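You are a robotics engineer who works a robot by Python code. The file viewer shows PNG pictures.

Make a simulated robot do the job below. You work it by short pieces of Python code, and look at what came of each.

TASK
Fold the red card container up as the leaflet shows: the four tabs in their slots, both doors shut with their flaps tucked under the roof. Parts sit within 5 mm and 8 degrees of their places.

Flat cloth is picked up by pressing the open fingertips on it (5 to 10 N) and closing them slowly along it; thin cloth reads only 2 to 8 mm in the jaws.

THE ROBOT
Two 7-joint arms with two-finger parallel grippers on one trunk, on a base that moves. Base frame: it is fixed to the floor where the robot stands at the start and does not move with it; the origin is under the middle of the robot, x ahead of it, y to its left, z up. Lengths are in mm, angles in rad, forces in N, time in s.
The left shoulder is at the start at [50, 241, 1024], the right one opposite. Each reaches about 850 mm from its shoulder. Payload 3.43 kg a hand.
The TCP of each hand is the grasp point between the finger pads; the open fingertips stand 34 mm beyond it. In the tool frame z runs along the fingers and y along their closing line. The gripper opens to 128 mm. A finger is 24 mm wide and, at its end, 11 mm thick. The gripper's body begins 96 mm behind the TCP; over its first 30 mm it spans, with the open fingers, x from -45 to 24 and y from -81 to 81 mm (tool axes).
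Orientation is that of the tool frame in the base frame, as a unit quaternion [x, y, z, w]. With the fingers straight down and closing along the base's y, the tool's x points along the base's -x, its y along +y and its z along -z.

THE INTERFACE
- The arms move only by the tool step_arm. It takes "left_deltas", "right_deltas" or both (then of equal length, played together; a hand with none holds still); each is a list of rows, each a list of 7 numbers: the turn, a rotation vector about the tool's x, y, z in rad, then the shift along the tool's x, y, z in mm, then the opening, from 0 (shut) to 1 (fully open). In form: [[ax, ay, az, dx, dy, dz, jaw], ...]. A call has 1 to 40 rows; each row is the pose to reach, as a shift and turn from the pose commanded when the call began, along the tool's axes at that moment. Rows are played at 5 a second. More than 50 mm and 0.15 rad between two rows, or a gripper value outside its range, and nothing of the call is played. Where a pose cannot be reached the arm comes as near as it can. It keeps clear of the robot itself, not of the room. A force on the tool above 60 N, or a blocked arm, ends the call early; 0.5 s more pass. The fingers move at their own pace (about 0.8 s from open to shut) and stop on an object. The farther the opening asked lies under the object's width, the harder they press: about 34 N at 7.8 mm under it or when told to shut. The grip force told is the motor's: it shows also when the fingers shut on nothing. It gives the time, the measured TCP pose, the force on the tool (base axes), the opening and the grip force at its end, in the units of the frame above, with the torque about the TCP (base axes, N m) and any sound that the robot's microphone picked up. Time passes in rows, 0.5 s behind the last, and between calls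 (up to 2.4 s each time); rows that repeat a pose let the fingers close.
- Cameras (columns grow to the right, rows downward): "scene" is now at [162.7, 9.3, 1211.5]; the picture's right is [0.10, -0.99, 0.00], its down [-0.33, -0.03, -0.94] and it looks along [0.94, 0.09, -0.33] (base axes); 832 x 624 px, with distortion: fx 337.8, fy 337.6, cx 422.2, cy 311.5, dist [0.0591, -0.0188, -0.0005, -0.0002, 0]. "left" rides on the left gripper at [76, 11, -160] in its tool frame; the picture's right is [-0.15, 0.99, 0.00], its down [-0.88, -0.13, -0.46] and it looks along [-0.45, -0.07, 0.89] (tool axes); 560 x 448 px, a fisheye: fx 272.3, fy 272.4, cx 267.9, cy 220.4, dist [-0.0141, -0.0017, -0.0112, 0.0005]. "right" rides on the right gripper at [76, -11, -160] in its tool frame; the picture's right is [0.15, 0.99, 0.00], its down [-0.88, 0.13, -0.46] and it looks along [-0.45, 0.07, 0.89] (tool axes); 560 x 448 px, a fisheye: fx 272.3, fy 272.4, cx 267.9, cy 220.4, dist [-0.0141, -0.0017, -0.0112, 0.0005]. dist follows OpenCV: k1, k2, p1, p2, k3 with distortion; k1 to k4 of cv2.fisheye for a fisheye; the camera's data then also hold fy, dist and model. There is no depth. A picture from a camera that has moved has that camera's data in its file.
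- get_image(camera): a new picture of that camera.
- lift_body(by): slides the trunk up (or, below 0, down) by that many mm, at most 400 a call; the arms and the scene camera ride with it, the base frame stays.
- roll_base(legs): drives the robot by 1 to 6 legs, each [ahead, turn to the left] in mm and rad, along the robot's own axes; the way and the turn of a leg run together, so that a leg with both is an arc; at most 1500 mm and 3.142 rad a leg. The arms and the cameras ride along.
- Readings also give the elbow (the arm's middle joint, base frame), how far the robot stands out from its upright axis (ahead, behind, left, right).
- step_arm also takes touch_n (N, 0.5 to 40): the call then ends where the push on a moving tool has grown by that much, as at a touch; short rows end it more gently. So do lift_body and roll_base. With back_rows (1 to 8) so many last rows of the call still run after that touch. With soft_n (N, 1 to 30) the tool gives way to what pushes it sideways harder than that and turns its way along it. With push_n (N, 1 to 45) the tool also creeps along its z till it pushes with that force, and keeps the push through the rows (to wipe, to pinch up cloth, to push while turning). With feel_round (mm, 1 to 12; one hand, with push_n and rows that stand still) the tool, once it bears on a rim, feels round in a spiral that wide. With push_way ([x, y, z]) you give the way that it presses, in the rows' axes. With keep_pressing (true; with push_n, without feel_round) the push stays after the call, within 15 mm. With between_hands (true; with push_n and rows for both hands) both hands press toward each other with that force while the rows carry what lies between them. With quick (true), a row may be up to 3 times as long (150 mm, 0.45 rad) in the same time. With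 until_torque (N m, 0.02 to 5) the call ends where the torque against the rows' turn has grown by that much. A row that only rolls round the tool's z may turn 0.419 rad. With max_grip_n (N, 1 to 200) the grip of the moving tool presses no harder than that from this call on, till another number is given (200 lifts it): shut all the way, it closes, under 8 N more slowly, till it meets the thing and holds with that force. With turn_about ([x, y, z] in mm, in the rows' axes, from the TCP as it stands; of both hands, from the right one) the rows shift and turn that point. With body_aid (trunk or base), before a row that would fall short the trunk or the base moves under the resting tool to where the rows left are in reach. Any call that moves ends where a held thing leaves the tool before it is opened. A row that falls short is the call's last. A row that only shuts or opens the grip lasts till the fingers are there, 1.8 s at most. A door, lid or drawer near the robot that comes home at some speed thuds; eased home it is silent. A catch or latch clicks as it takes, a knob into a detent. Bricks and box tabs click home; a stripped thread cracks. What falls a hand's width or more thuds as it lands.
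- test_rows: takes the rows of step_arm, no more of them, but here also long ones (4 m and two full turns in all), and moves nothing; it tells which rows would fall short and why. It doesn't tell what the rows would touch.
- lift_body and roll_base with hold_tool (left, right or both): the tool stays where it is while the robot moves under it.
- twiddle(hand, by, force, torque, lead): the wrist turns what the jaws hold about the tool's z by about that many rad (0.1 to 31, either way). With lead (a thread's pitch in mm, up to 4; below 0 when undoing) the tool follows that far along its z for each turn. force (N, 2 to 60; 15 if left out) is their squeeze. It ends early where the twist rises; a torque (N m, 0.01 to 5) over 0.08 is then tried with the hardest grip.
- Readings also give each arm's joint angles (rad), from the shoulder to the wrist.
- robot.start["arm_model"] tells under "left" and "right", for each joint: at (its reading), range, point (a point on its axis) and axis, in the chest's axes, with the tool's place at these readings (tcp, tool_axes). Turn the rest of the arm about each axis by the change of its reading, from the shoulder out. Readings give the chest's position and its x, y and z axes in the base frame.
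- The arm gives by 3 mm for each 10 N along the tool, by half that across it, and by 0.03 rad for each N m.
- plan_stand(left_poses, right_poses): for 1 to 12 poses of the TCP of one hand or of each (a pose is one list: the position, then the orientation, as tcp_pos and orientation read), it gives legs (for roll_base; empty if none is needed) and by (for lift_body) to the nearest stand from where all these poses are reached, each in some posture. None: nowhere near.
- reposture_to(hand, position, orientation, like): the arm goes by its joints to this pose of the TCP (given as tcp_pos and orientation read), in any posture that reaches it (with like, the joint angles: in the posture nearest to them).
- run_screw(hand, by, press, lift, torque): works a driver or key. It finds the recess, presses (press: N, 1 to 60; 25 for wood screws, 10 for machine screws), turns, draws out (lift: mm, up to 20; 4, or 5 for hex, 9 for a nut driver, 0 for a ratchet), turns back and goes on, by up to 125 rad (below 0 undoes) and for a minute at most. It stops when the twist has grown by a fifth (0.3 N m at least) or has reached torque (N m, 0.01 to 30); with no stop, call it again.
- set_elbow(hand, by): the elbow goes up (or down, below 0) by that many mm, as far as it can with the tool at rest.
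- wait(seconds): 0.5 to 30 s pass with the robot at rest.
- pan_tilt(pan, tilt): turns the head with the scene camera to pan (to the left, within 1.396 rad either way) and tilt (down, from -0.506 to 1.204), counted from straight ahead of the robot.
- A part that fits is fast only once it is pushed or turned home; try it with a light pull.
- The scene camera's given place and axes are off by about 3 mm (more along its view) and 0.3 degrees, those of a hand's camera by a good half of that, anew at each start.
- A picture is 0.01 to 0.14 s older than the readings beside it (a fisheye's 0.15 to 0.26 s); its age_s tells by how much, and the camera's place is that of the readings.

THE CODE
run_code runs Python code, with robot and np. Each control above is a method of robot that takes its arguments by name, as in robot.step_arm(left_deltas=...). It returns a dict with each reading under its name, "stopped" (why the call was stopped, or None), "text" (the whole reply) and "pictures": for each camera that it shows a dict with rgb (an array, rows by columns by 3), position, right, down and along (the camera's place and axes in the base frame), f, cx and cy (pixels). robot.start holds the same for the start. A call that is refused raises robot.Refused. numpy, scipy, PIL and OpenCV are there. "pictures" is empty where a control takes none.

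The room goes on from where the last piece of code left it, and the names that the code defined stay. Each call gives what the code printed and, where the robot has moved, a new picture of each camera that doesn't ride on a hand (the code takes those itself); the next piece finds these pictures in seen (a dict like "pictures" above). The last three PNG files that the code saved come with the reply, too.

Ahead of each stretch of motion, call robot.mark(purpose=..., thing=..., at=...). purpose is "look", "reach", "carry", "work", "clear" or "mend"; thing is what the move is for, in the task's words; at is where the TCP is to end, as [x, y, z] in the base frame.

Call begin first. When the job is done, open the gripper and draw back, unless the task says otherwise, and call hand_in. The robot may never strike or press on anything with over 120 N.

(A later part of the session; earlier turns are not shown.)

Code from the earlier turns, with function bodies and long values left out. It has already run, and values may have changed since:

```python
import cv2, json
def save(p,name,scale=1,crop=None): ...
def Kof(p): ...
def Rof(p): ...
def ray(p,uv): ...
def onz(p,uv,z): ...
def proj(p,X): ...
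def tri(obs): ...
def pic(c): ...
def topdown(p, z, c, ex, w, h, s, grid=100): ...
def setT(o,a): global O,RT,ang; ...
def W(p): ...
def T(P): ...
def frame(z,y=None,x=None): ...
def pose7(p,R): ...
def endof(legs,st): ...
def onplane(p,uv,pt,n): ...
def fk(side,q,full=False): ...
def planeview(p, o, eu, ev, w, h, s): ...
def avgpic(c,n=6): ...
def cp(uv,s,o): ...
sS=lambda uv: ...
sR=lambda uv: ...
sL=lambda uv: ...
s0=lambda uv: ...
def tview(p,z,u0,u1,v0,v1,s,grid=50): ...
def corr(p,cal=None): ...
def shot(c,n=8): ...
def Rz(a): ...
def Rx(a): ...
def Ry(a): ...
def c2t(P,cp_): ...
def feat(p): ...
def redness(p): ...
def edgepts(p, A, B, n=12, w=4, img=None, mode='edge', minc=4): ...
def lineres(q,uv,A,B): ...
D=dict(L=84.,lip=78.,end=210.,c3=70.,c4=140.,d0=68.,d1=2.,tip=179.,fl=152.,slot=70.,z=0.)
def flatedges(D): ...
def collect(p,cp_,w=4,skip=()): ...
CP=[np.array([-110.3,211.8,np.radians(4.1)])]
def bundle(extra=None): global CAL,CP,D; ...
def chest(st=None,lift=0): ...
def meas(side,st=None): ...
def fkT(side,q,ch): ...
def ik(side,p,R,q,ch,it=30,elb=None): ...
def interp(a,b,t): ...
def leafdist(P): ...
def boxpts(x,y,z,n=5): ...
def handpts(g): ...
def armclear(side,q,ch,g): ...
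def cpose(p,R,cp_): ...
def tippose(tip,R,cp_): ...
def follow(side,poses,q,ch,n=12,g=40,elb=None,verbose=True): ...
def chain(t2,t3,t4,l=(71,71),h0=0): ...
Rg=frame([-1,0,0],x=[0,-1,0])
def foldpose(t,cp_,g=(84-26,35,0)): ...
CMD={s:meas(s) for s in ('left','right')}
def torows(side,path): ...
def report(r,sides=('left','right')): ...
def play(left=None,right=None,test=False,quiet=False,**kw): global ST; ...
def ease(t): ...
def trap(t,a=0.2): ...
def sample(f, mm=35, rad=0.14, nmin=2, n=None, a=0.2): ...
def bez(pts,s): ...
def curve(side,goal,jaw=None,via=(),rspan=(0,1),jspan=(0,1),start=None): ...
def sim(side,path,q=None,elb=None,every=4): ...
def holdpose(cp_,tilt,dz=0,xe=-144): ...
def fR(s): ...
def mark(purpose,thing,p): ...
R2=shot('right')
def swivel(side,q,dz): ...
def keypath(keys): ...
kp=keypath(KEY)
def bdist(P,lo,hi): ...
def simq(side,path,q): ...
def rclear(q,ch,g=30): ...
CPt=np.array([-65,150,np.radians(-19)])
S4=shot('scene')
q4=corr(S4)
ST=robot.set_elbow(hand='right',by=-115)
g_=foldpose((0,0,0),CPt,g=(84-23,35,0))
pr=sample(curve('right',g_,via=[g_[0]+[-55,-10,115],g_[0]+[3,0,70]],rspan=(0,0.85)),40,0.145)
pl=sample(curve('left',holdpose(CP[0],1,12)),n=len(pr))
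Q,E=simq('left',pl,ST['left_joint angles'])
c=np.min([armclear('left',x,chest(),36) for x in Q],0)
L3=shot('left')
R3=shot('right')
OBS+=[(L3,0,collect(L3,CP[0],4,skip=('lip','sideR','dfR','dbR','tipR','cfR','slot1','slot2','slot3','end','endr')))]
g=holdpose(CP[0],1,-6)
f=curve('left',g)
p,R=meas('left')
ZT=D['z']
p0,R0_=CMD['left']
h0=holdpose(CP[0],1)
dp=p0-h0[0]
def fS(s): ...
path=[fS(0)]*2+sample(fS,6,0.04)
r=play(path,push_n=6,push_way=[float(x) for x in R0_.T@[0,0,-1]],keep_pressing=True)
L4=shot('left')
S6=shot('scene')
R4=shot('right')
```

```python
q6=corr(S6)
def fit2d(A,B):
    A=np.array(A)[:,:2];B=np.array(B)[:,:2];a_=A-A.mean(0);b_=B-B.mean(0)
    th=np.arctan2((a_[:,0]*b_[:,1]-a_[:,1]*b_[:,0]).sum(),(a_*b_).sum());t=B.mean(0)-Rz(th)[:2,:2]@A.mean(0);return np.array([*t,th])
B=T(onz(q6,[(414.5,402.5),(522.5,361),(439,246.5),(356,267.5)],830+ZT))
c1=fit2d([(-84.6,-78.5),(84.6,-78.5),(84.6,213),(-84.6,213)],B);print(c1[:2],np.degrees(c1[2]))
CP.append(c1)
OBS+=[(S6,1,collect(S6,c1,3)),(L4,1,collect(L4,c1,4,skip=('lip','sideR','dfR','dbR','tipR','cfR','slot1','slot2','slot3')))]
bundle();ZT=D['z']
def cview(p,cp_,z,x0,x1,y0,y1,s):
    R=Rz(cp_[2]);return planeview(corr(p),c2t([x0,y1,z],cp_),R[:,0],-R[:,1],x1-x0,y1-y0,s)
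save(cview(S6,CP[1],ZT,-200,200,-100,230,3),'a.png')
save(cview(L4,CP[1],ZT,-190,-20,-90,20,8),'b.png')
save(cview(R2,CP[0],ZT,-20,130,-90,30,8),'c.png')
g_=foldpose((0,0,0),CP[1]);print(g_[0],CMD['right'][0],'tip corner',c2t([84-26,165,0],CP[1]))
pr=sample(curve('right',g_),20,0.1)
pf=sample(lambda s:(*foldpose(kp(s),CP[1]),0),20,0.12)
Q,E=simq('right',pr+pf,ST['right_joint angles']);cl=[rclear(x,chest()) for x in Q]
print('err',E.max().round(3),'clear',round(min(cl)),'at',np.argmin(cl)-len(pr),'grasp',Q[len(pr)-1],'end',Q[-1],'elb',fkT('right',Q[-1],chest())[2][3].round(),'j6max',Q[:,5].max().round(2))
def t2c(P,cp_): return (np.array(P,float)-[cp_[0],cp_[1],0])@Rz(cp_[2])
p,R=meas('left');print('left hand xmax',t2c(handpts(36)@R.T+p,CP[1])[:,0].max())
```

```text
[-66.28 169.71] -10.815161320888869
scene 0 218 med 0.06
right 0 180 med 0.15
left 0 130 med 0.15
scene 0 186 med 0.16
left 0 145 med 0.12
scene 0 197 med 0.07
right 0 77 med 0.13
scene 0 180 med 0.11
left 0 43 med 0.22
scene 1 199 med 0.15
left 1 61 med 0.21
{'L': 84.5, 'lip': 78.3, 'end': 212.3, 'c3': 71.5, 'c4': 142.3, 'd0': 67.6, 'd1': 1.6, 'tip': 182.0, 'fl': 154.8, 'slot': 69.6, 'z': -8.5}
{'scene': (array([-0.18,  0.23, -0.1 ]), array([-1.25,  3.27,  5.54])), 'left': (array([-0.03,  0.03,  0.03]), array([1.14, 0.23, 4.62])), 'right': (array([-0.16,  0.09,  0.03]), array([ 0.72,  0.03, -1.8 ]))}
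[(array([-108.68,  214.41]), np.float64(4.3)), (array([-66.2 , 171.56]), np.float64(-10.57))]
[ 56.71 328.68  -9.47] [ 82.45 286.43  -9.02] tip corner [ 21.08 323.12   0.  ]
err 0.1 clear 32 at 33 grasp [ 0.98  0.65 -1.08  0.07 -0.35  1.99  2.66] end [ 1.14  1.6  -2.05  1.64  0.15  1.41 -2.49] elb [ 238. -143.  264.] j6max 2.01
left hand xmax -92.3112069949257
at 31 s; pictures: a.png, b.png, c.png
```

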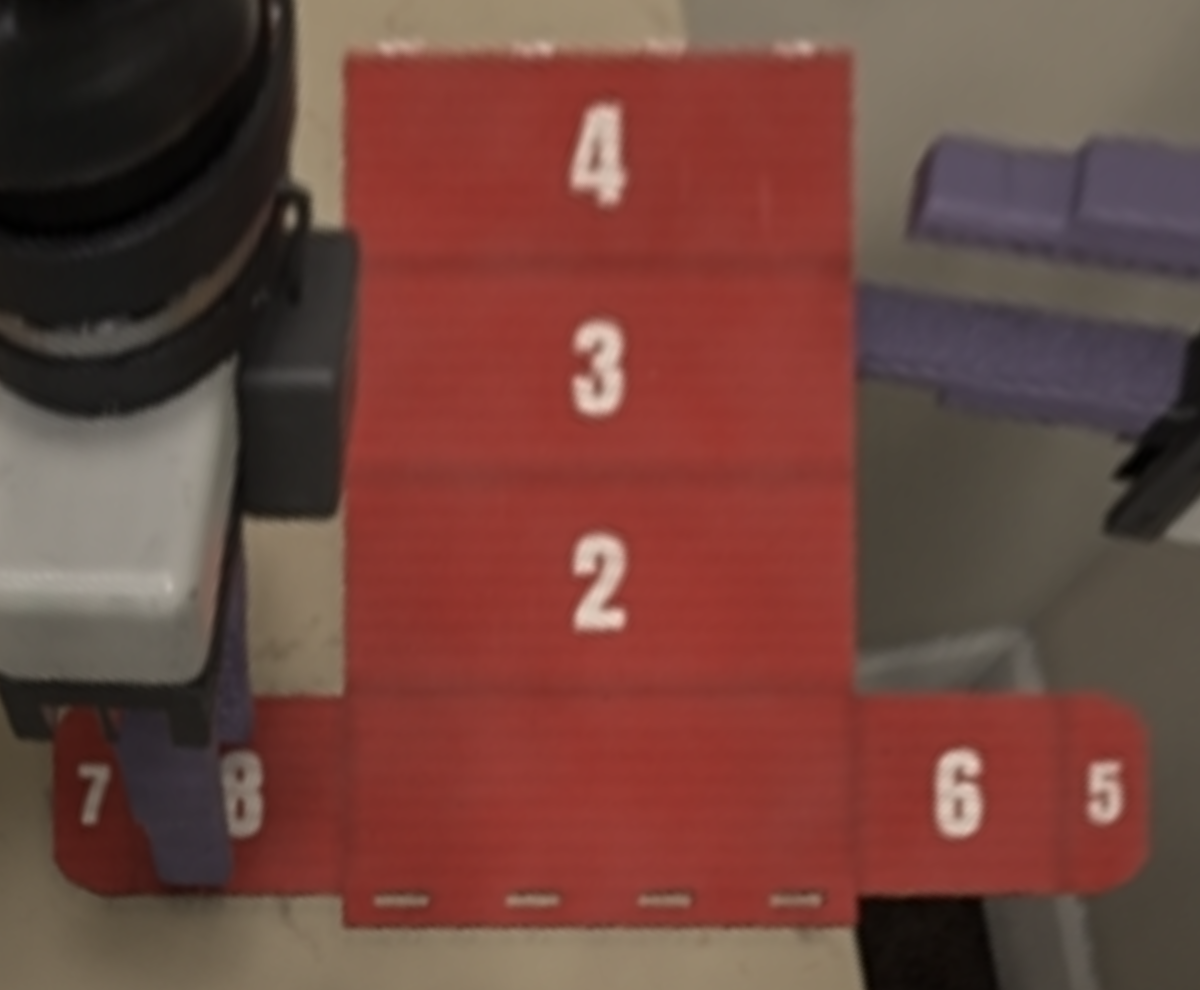

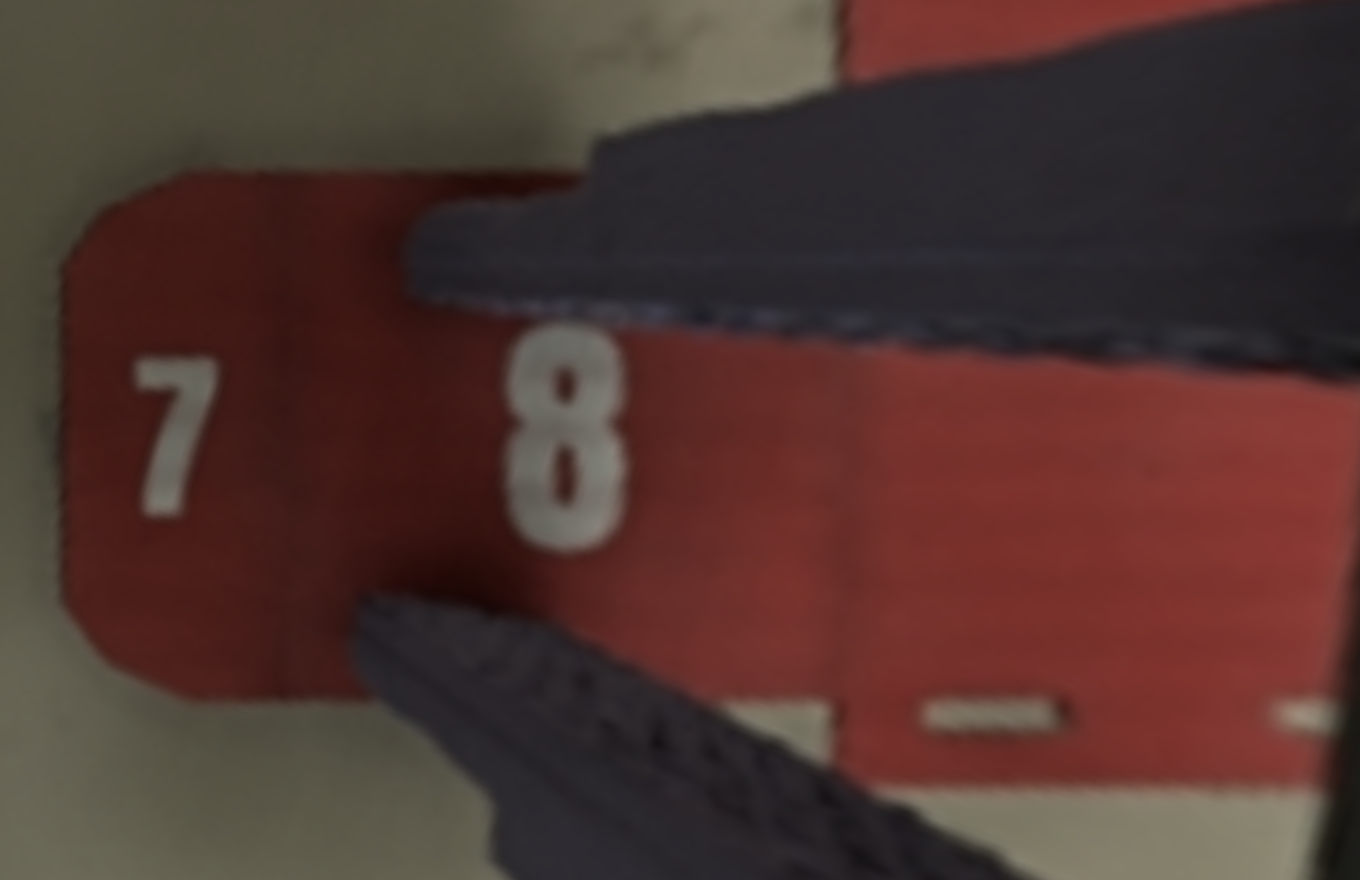

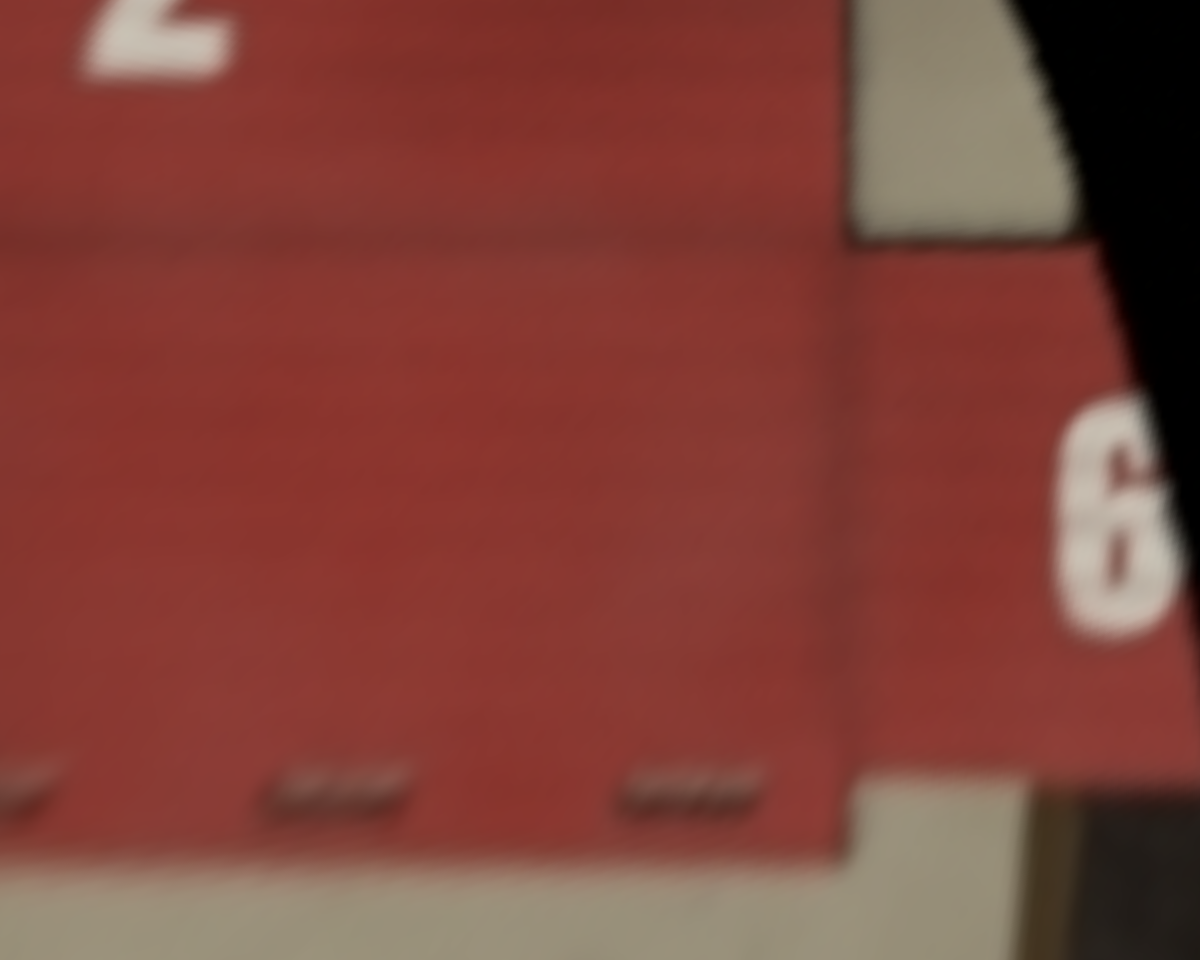

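```python
q=corr(R4);Rc=Rz(CP[1][2])
save(R4,'a.png',8,(220,150,330,280))
for uv in [(257,248),(258,237),(259.5,222),(266,180)]: print(t2c(onplane(q,uv,c2t([84.5,0,0],CP[1]),Rc[:,0]),CP[1]))
from scipy.interpolate import PchipInterpolator
def keypath(keys):
    keys=np.array(keys,float);c=np.r_[0,np.cumsum(np.linalg.norm(np.diff(keys,axis=0),axis=1))];return PchipInterpolator(c/c[-1],keys)
TH=1.5;GA=np.radians(11)
def chain(t2,t3,t4):
    a=np.radians([t2,t2+t3,t2+t3+t4])
    return np.array([0,0.7+71.2*np.cos(a[0])+70.8*np.cos(a[1]),ZT-TH/2+71.2*np.sin(a[0])+70.8*np.sin(a[1])]),Rx(a[2])
def foldpose(t,cp_,g=(55,39,0)):
    p,R=chain(*t);return tippose(p+R@np.array(g),R@Rz(-GA)@Rg,cp_)
KEY=[(0,0,0),(4,12,0),(45,25,8),(86,33,15),(92,60,27),(92,82,48),(91,82,80),(90,83,97)]
kp=keypath(KEY)
for ga in (8,11,14):
    GA=np.radians(ga)
    g_=foldpose((0,0,0),CP[1]);pr=sample(curve('right',g_),20,0.1)
    pf=sample(lambda s:(*foldpose(kp(s),CP[1]),0),20,0.12)
    Q,E=simq('right',pr+pf,ST['right_joint angles']);cl=[rclear(x,chest()) for x in Q]
    print(ga,g_[0],'err',E.max().round(3),'clear',round(min(cl)),'at',np.argmin(cl)-len(pr),'grasp',Q[len(pr)-1],'end',Q[-1],'elb',fkT('right',Q[-1],chest())[2][3].round(),'j6max',Q[:,5].max().round(2),'j4min',Q[:,3].min().round(2),'tipcorner',(g_[0]+g_[1]@[12,0,34]))
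```

```text
[ 84.5  206.09  -8.43]
[ 84.5  192.89  -9.11]
[ 84.5  176.21  -9.87]
[ 84.5  135.39 -10.02]
8 [ 53.43 329.26  -9.22] err 0.0 clear 40 at 14 grasp [ 0.88  0.81 -1.24  0.39 -0.07  1.71  2.64] end [ 0.56  1.7  -1.41  1.76  0.08  1.28 -2.42] elb [ 238. -155.  294.] j6max 1.71 j4min 0.39 tipcorner [ 17.38 328.72  -9.22]
11 [ 52.82 327.59  -9.22] err 0.0 clear 39 at 15 grasp [ 0.81  0.91 -1.22  0.6  -0.03  1.57  2.63] end [ 0.48  1.74 -1.31  1.79  0.06  1.23 -2.39] elb [ 237. -157.  306.] j6max 1.66 j4min 0.6 tipcorner [ 16.79 328.93  -9.22]
14 [ 52.12 325.95  -9.22] err 0.0 clear 38 at 15 grasp [ 0.76  0.98 -1.2   0.74  0.02  1.45  2.61] end [ 0.41  1.77 -1.23  1.83  0.05  1.19 -2.37] elb [ 236. -158.  318.] j6max 1.64 j4min 0.63 tipcorner [ 16.21 329.18  -9.22]
at 31 s; pictures: a.png
```

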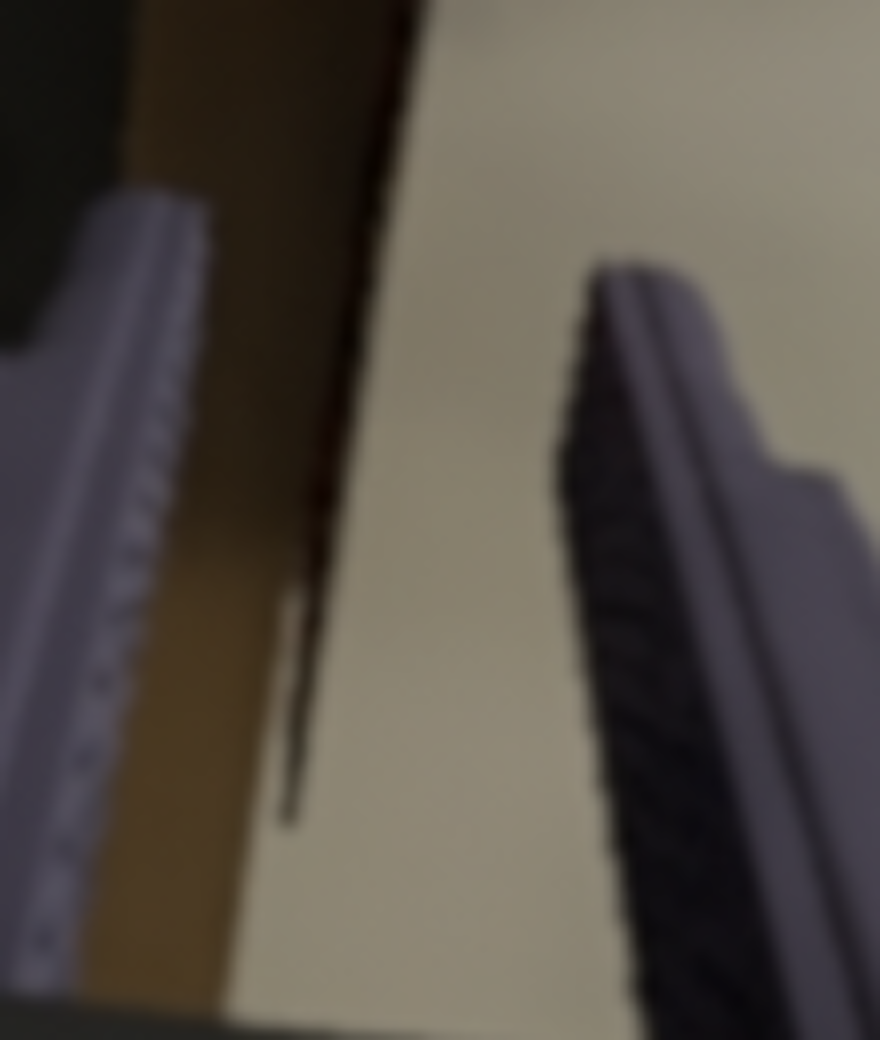

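```python
GA=np.radians(10)
def resync(side,w=0.7): CMD[side]=interp(CMD[side],meas(side),w)
resync('right',0.85)
g_=foldpose((0,0,0),CP[1])
pr=sample(curve('right',g_),14,0.1)
mark('reach','panel 4 of the card',g_[0])
r=play(right=pr+[(*g_,0)],max_grip_n=25)
report(r,['left'])
S7=shot('scene');R5=shot('right');save(R5,'b.png',2);save(cview(S7,CP[1],ZT,-200,200,-100,230,3),'a.png')
```

```text
right p [ 52.08 327.77  -7.9 ] err [-0.95 -0.37  1.32] rot [ 0.18 -0.04  0.13] F [0.31 0.08 0.2 ] M [ 0.01 -0.    0.05] w 0.9 gf 33.8
     q [0.827, 0.895, -1.216, 0.56, -0.044, 1.604, 2.632] elbow [156.  12. 140.] 
stopped None ['time_s: 33.8', "right joints allow a turn about the tool's z of: [0.349, -5.76]"] chest z 1105.0
left p [-205.46  161.37   26.6 ] err [ 0.69 -0.14  0.  ] rot [-0.01  0.11 -0.  ] F [-2.38  0.34  5.5 ] M [-0.01  0.12 -0.03] w 36.1 gf 0.1
     q [1.957, -0.091, -2.007, 1.587, 2.068, -0.986, -0.459] elbow [-514.  129.  380.] [88. 31. 37.]
stopped None ['time_s: 33.8', "right joints allow a turn about the tool's z of: [0.349, -5.76]"] chest z 1105.0
at 34 s; pictures: scene, b.png, a.png
```

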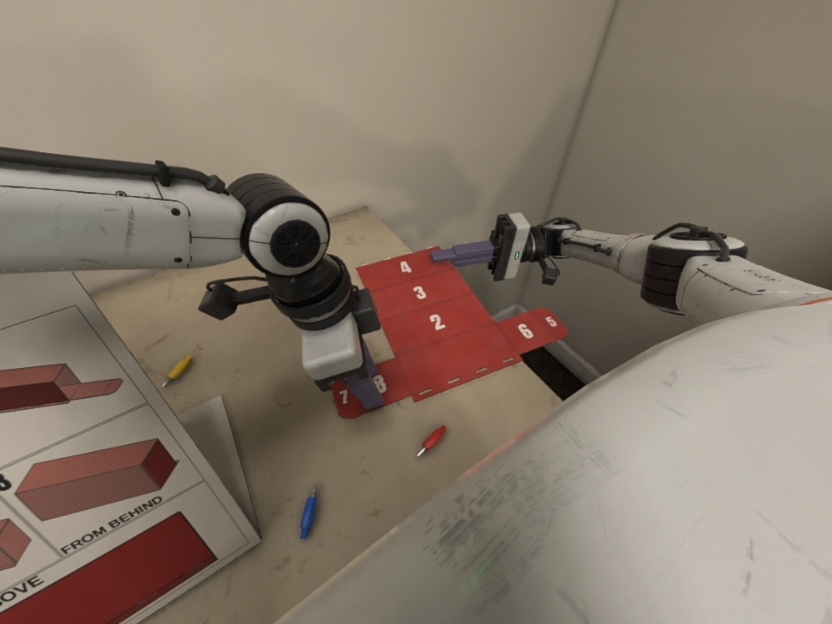

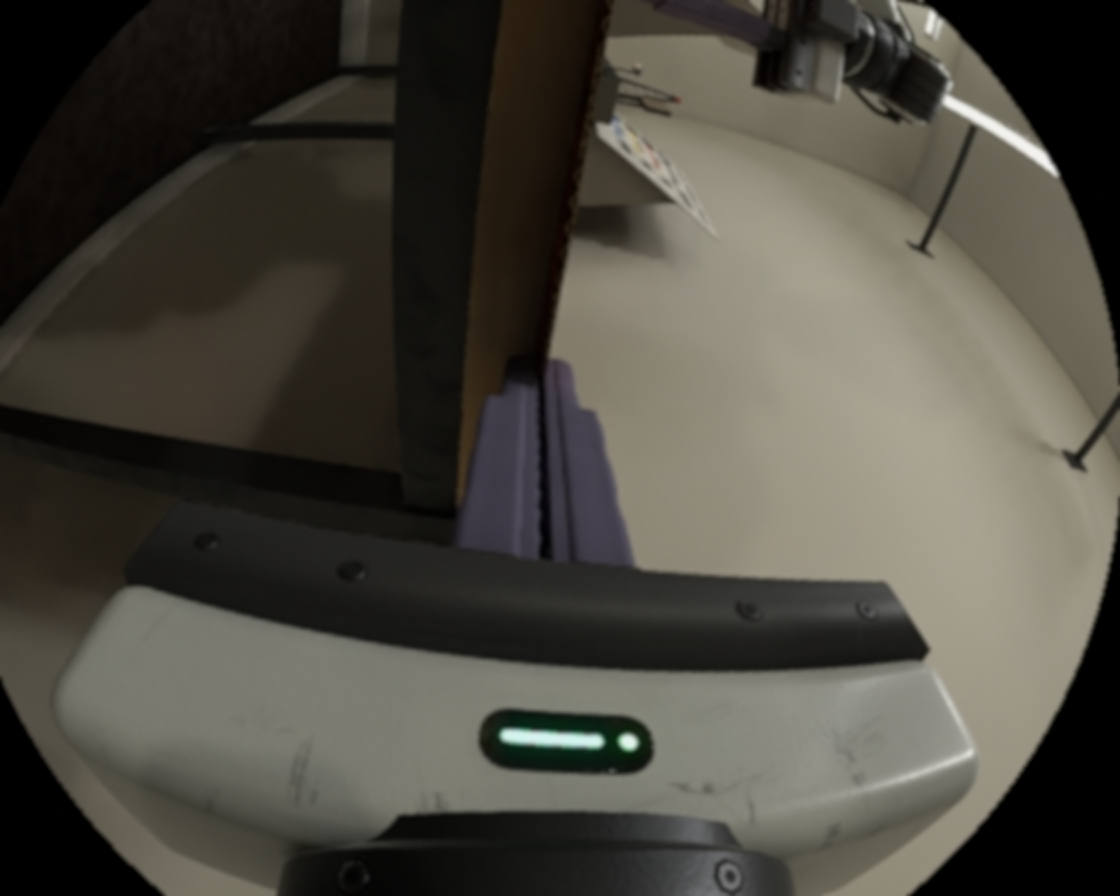

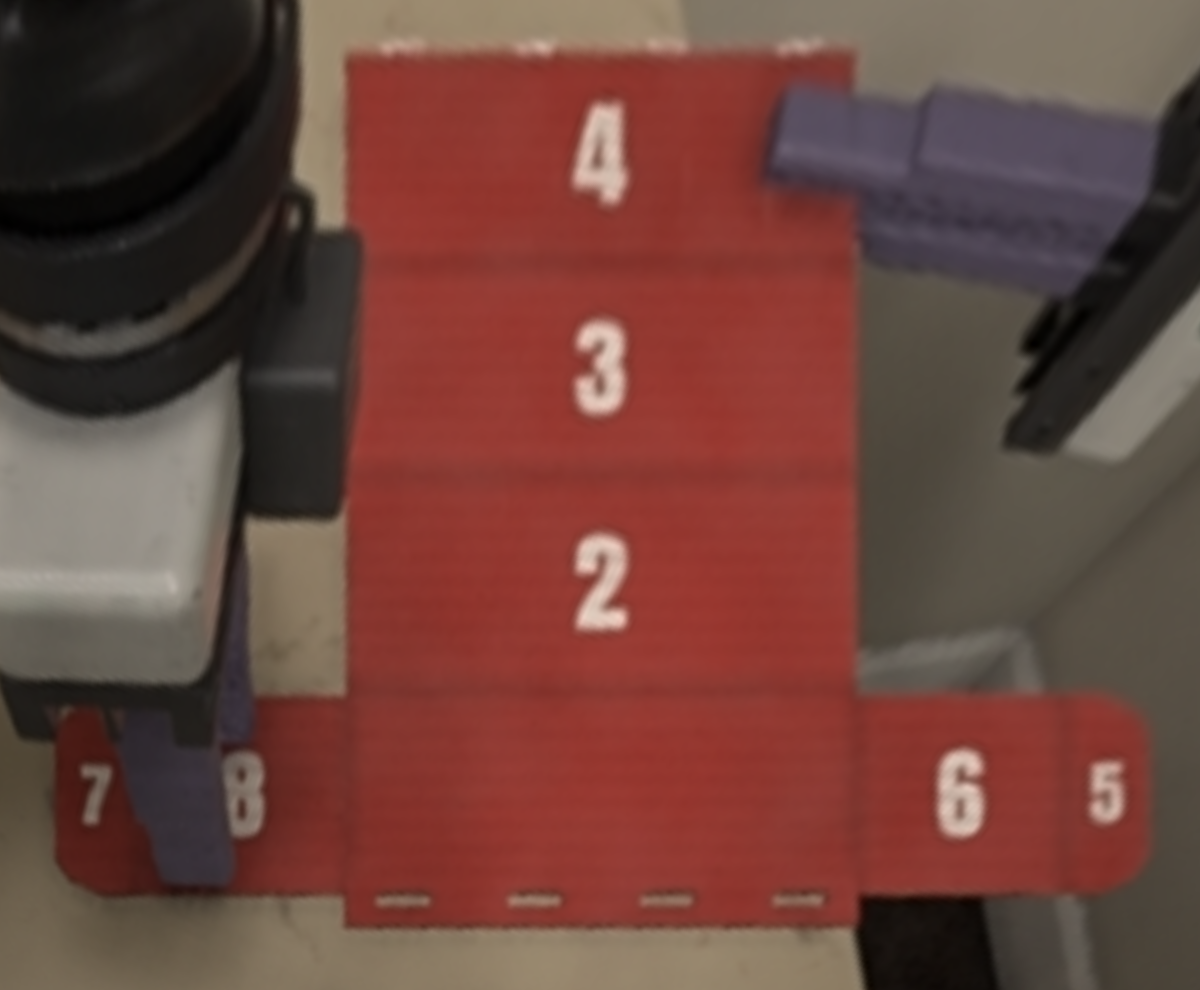

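```python
resync('right',0.5)
c0=CMD['right'];g_=foldpose((0,0,0),CP[1]);dx=(c0[0]-g_[0])@Rz(CP[1][2]);print(dx)
GP=np.array([55+dx[0],39+dx[1],0])
fF=lambda s:(*foldpose(kp(s),CP[1],GP),0)
s2=kp.x[3]
path=sample(lambda s:fF(s*s2),16,0.11);print(len(path))
play(right=path,test=True)
mark('work','wall 2 of the container',path[-1][0])
r=play(right=path);report(r,['left'])
S8=shot('scene');R6=shot('right');L5=shot('left');save(R6,'b.png',2);save(S8,'a.png',4,(290,150,620,440));save(L5,'c.png',2)
```

```text
[-0.43 -0.27  0.66]
25
every row is in reach
right p [ 11.93 104.68 148.  ] err [ 1.01 -0.14  0.65] rot [-0.51 -0.05 -0.24] F [ 0.14 -0.75 -0.1 ] M [-0.09  0.06 -0.07] w 0.8 gf 33.7
     q [0.333, 1.726, -1.004, 1.728, 0.23, 1.557, 0.117] elbow [ 235. -144.  304.] 
stopped None ['time_s: 39.2', "right joints allow a turn about the tool's z of: [2.967, -3.142]"] chest z 1105.1
left p [-206.79  160.12   26.5 ] err [-0.64 -1.39 -0.1 ] rot [ 0.02 -0.12 -0.15] F [-0.92 -0.25  5.8 ] M [0.   0.07 0.02] w 36.1 gf 0.0
     q [1.955, -0.087, -2.005, 1.59, 2.065, -0.983, -0.457] elbow [-513.  130.  382.] [88. 30. 36.]
stopped None ['time_s: 39.2', "right joints allow a turn about the tool's z of: [2.967, -3.142]"] chest z 1105.1
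at 39 s; pictures: scene, b.png, a.png, c.png
```

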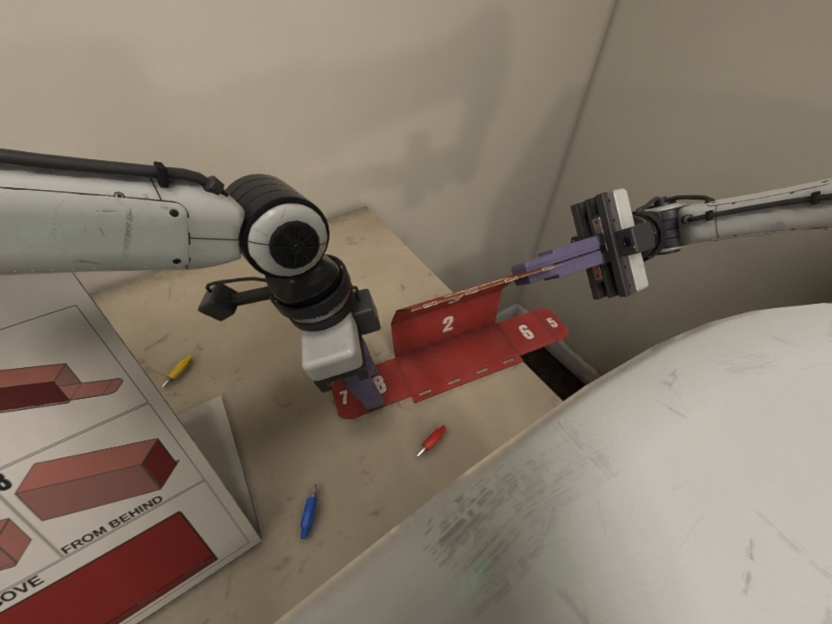

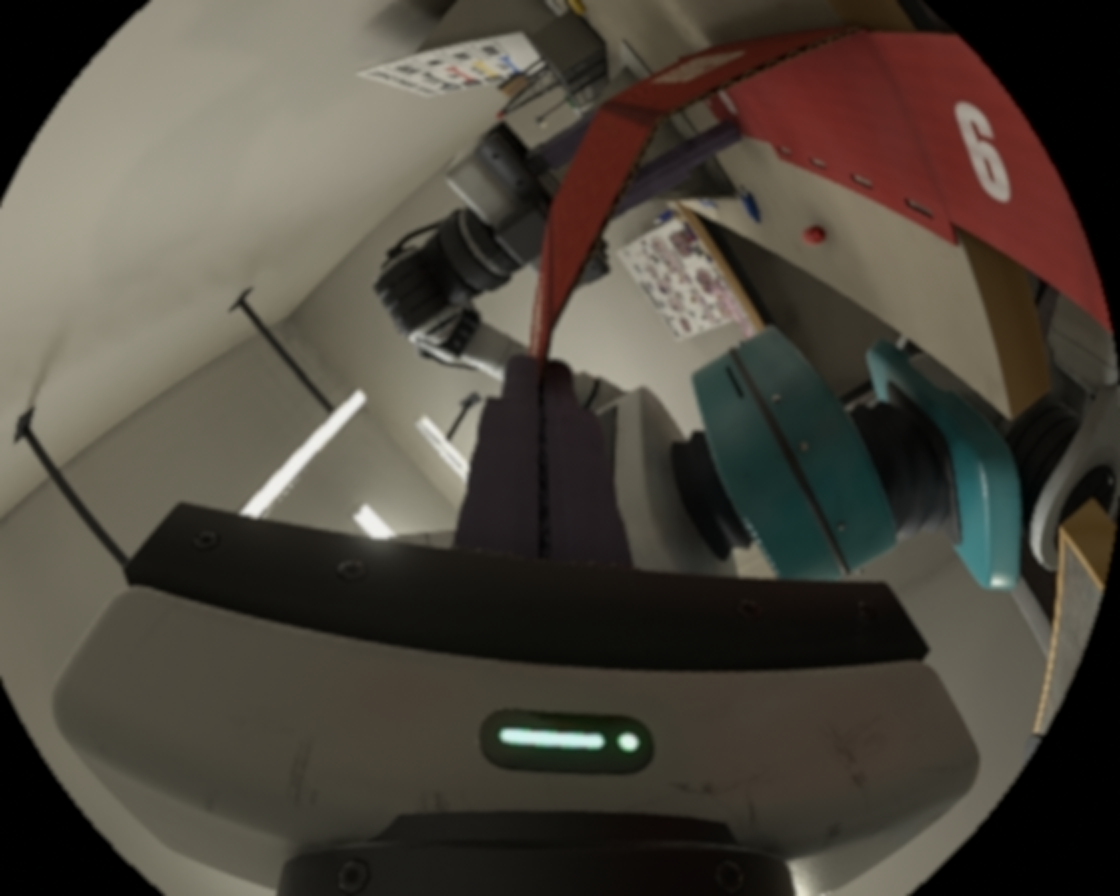

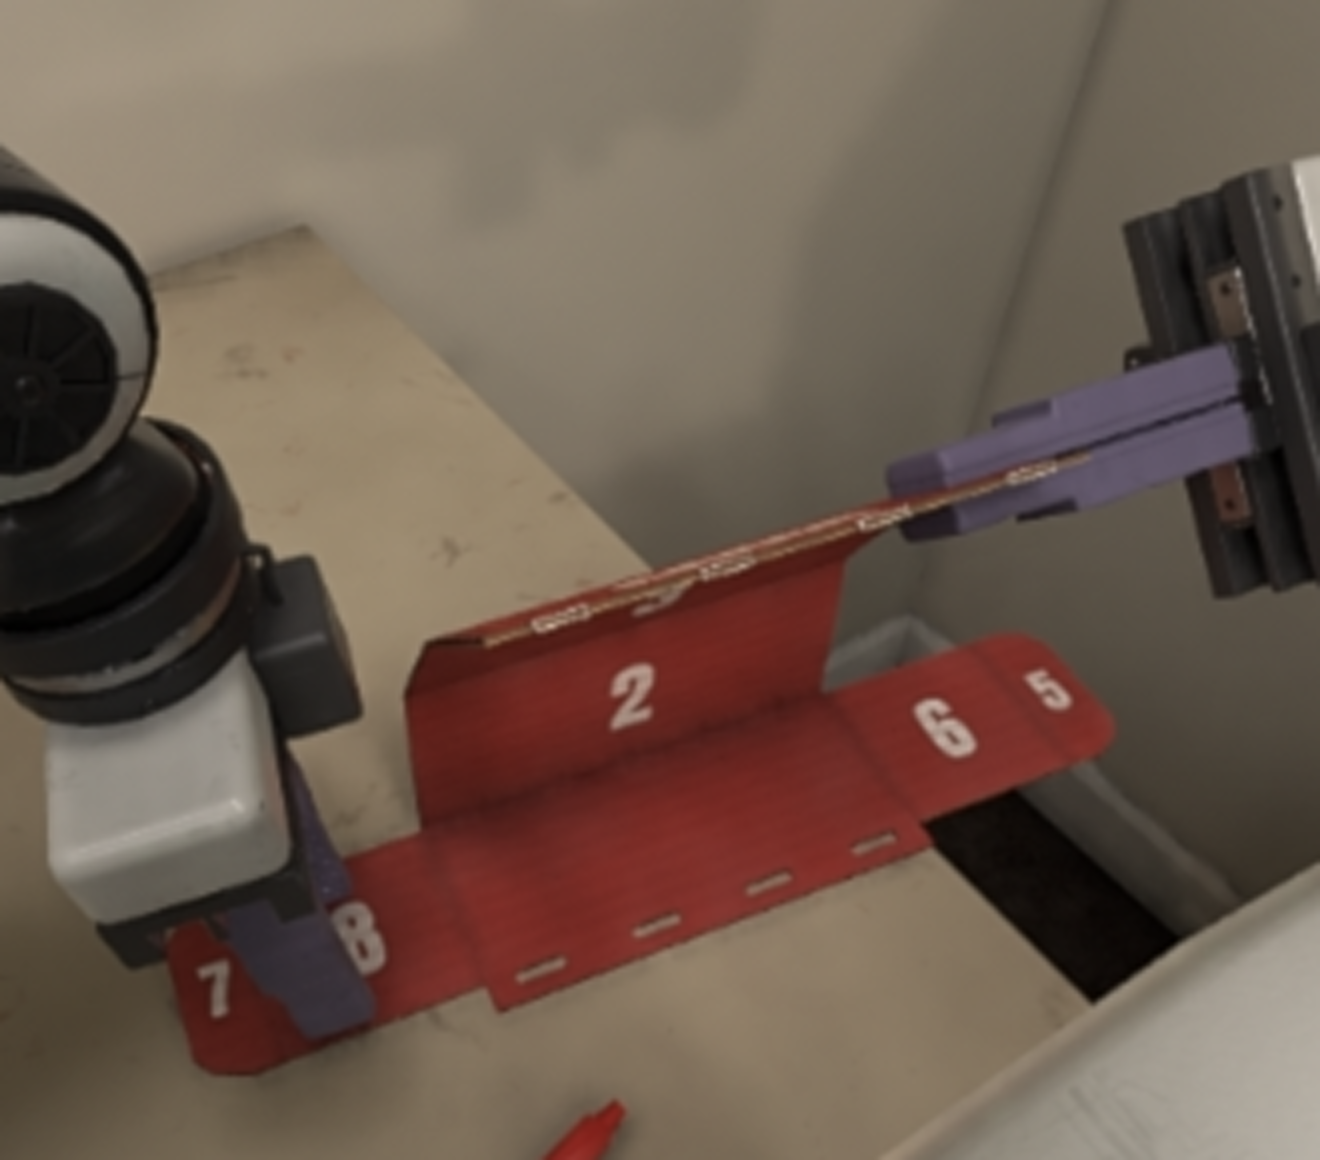

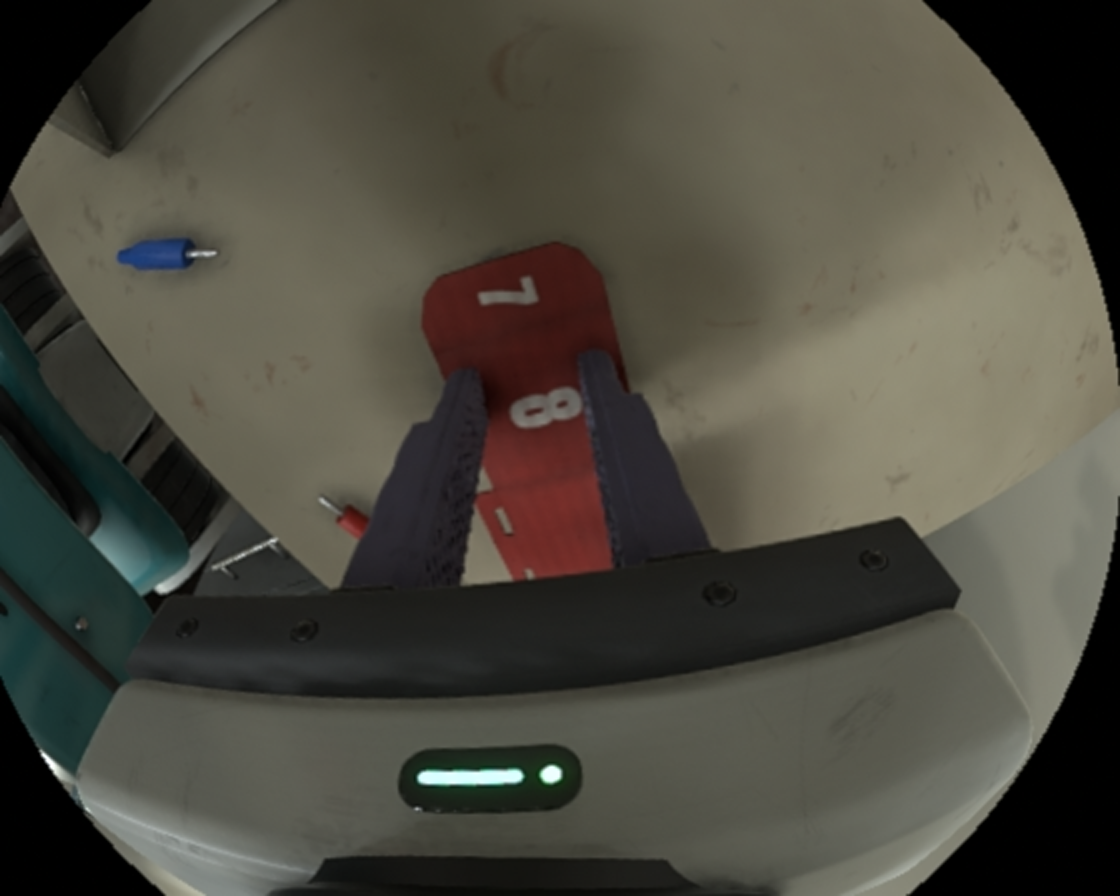

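```python
def xsec(p,uv,cp_,x=84.5): return t2c(onplane(corr(p),uv,c2t([x,0,0],cp_),Rz(cp_[2])[:,0]),cp_)-[0,0,ZT]
print(xsec(R6,np.array([(862,30),(660,119),(553,325),(957,243)])/2-0.25,CP[1]))
print(chain(86,33,15)[0]-[0,0,ZT])
path=sample(lambda s:fF(s2+s*(1-s2)),14,0.11);print(len(path))
Q,E=simq('right',path,ST['right_joint angles']);print(E.max(),min(rclear(x,chest()) for x in Q))
mark('work','roof 3 and wall 4 of the container',path[-1][0])
r=play(right=path);report(r,['left'])
S9=shot('scene');R7=shot('right');L6=shot('left');save(R7,'b.png',2);save(S9,'a.png',7,(380,270,590,420));save(L6,'c.png',6,(200,200,340,300))
```

```text
[[ 84.5   -1.08  -1.15]
 [ 84.5    4.07  70.15]
 [ 84.5  -28.4  130.6 ]
 [ 84.5  -79.59  -3.24]]
[  0.   -28.66 132.2 ]
25
3.233424797134954e-05 46.84532123079165
right p [ 8.89 87.41 37.6 ] err [ 1.29  0.39 -0.19] rot [-0.12 -0.02 -0.19] F [ 1.66 -1.06  0.  ] M [-0.06 -0.06 -0.01] w 0.8 gf 34.0
     q [0.482, 1.735, -1.321, 1.787, 0.075, 1.248, -2.403] elbow [ 236. -156.  306.] 
stopped None ['time_s: 44.6', "right joints allow a turn about the tool's z of: [6.109, -0.524]"] chest z 1105.1
left p [-206.71  160.17   26.6 ] err [-0.56 -1.33  0.  ] rot [ 0.02 -0.12 -0.15] F [-1.86 -0.64  4.9 ] M [ 0.02  0.05 -0.01] w 36.1 gf 0.1
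     q [1.951, -0.087, -2.002, 1.59, 2.059, -0.988, -0.456] elbow [-511.  129.  379.] [87. 30. 37.]
stopped None ['time_s: 44.6', "right joints allow a turn about the tool's z of: [6.109, -0.524]"] chest z 1105.1
at 45 s; pictures: scene, b.png, a.png, c.png
```

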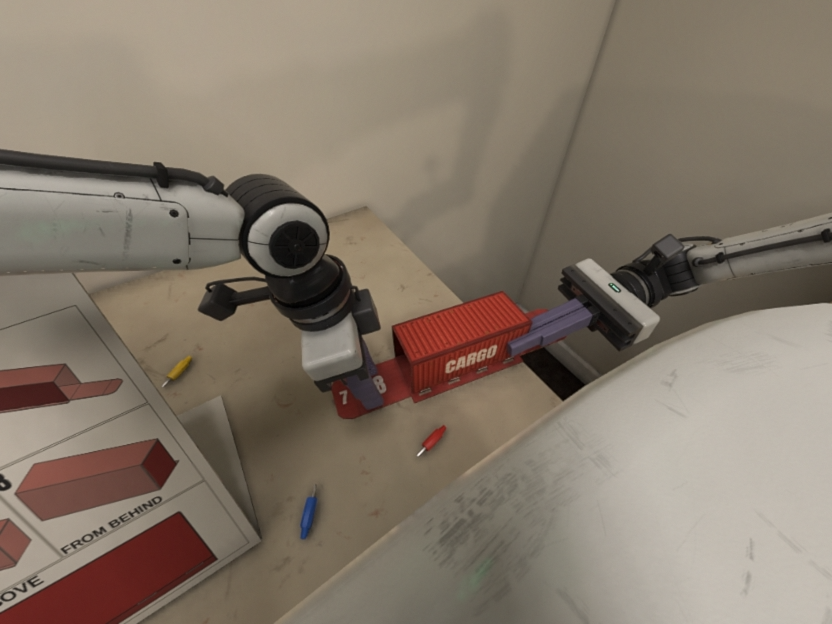

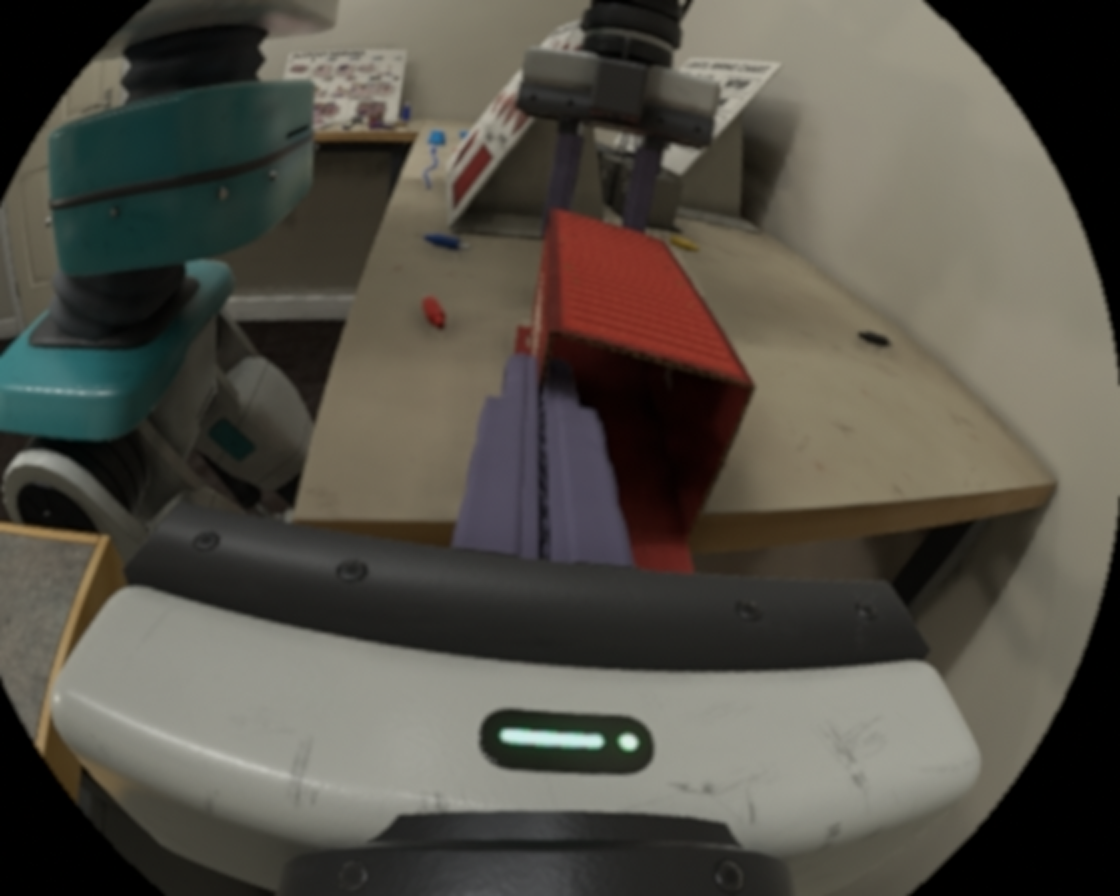

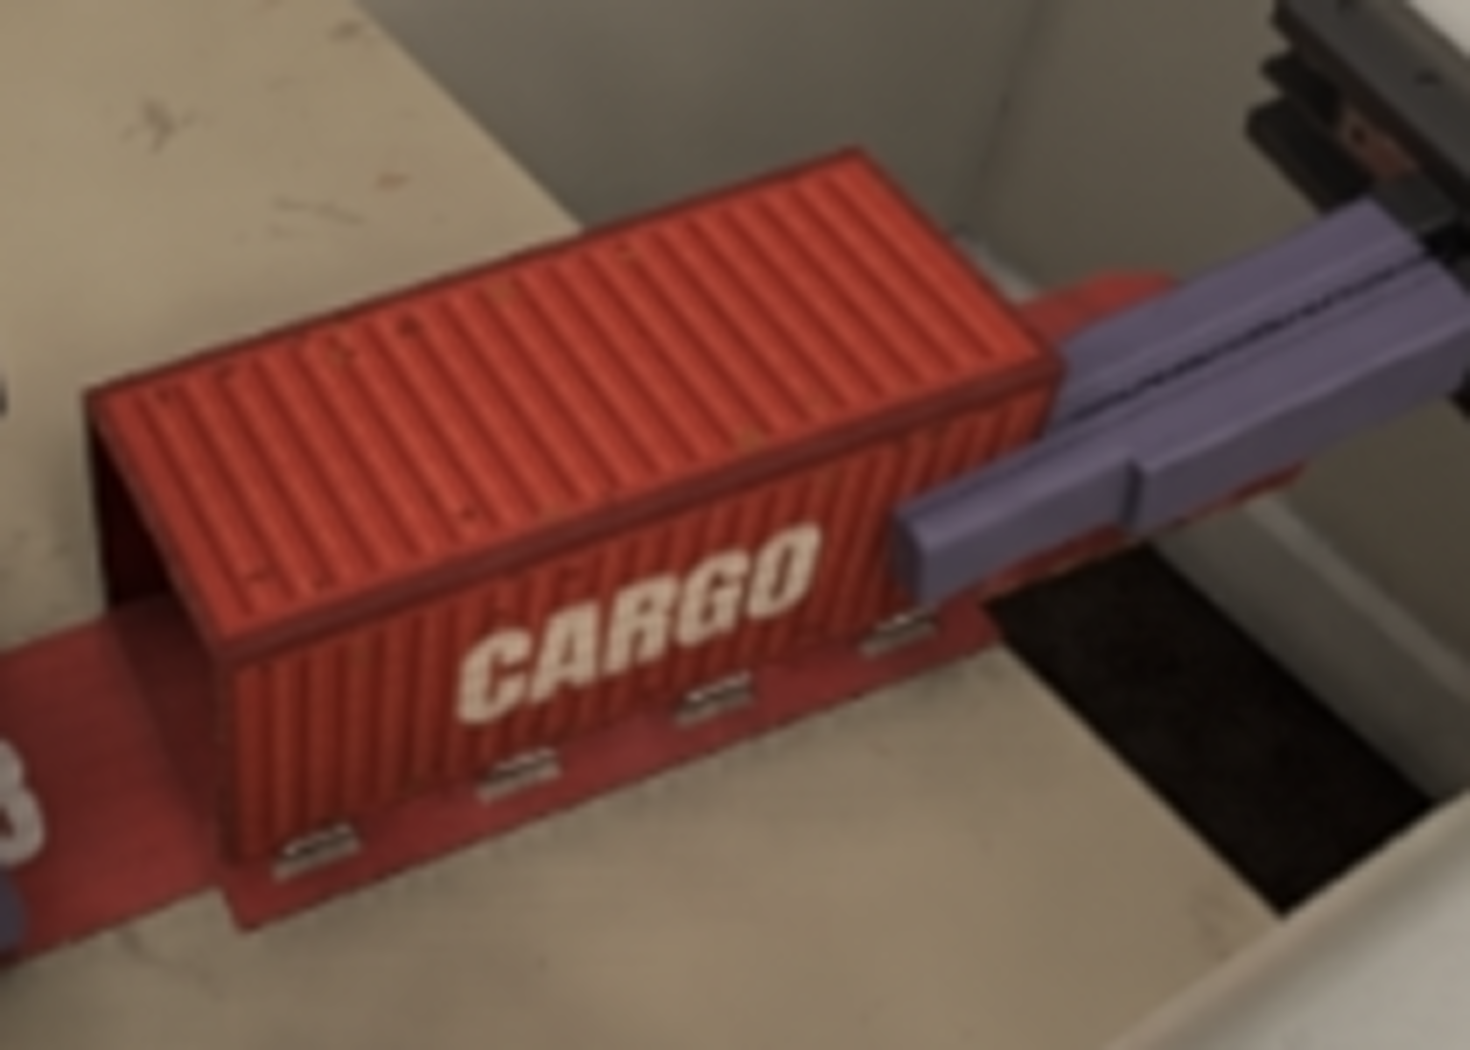

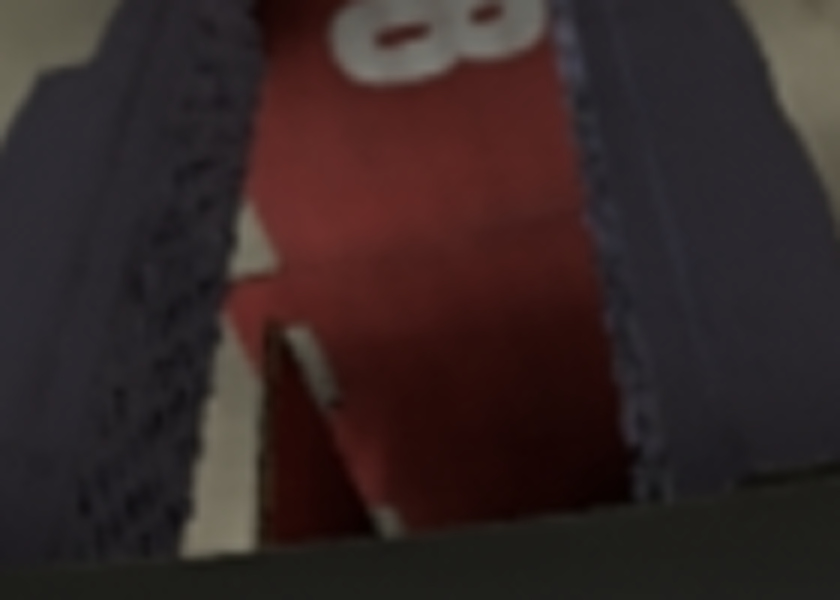

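```python
S9=shot('scene',20);L6=shot('left',20);R7=shot('right',20)
def gam(im,g=0.6): return (255*(im/255.)**g).astype(np.uint8)
def gridded(im,x0,y1,s,step=10):
    im=im.copy();h,w=im.shape[:2]
    for x in np.arange(np.ceil(x0/step)*step,x0+w/s,step):
        for y in np.arange(np.floor(y1/step)*step,y1-h/s,-step): cv2.drawMarker(im,(int(round((x-x0)*s)),int(round((y1-y)*s))),(0,255,0),cv2.MARKER_CROSS,4,1)
        cv2.putText(im,'%d'%x,(int((x-x0)*s)-10,12),0,0.35,(0,255,255),1)
    for y in np.arange(np.floor(y1/step)*step,y1-h/s,-step): cv2.putText(im,'%d'%y,(0,int((y1-y)*s)+4),0,0.35,(0,255,255),1)
    return im
ims=[gridded(gam(cview(p,CP[1],ZT,-100,100,-90,-50,8)),-100,-50,8) for p in (S9,L6,R7)]
save(np.vstack(ims),'a.png')
for p in (S9,L6,R7): print(t2c(T(corr(p)['position']),CP[1])-[0,0,ZT])
save(gam(R7['rgb']),'b.png',8,(240,95,390,290))
print(xsec(R7,np.array([(552,332),(751,385),(688,538)])/2-0.25,CP[1]),xsec(R7,np.array([(555,210),(662,241),(517,326)])/2-0.25,CP[1],-84.5))
print(chain(90,83,97)[0]-[0,0,ZT])
```

```text
[-156.91 -272.77  418.55]
[-230.3    -8.9   177.91]
[234.23 -80.11 152.32]
[[ 84.5  -68.18  81.28]
 [ 84.5    0.76  74.13]
 [ 84.5    2.18  -0.48]] [[-84.5  -65.42  81.32]
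 [-84.5    1.23  73.9 ]
 [-84.5  -77.6    1.97]]
[  0.   -69.57  79.08]
at 45 s; pictures: a.png, b.png
```

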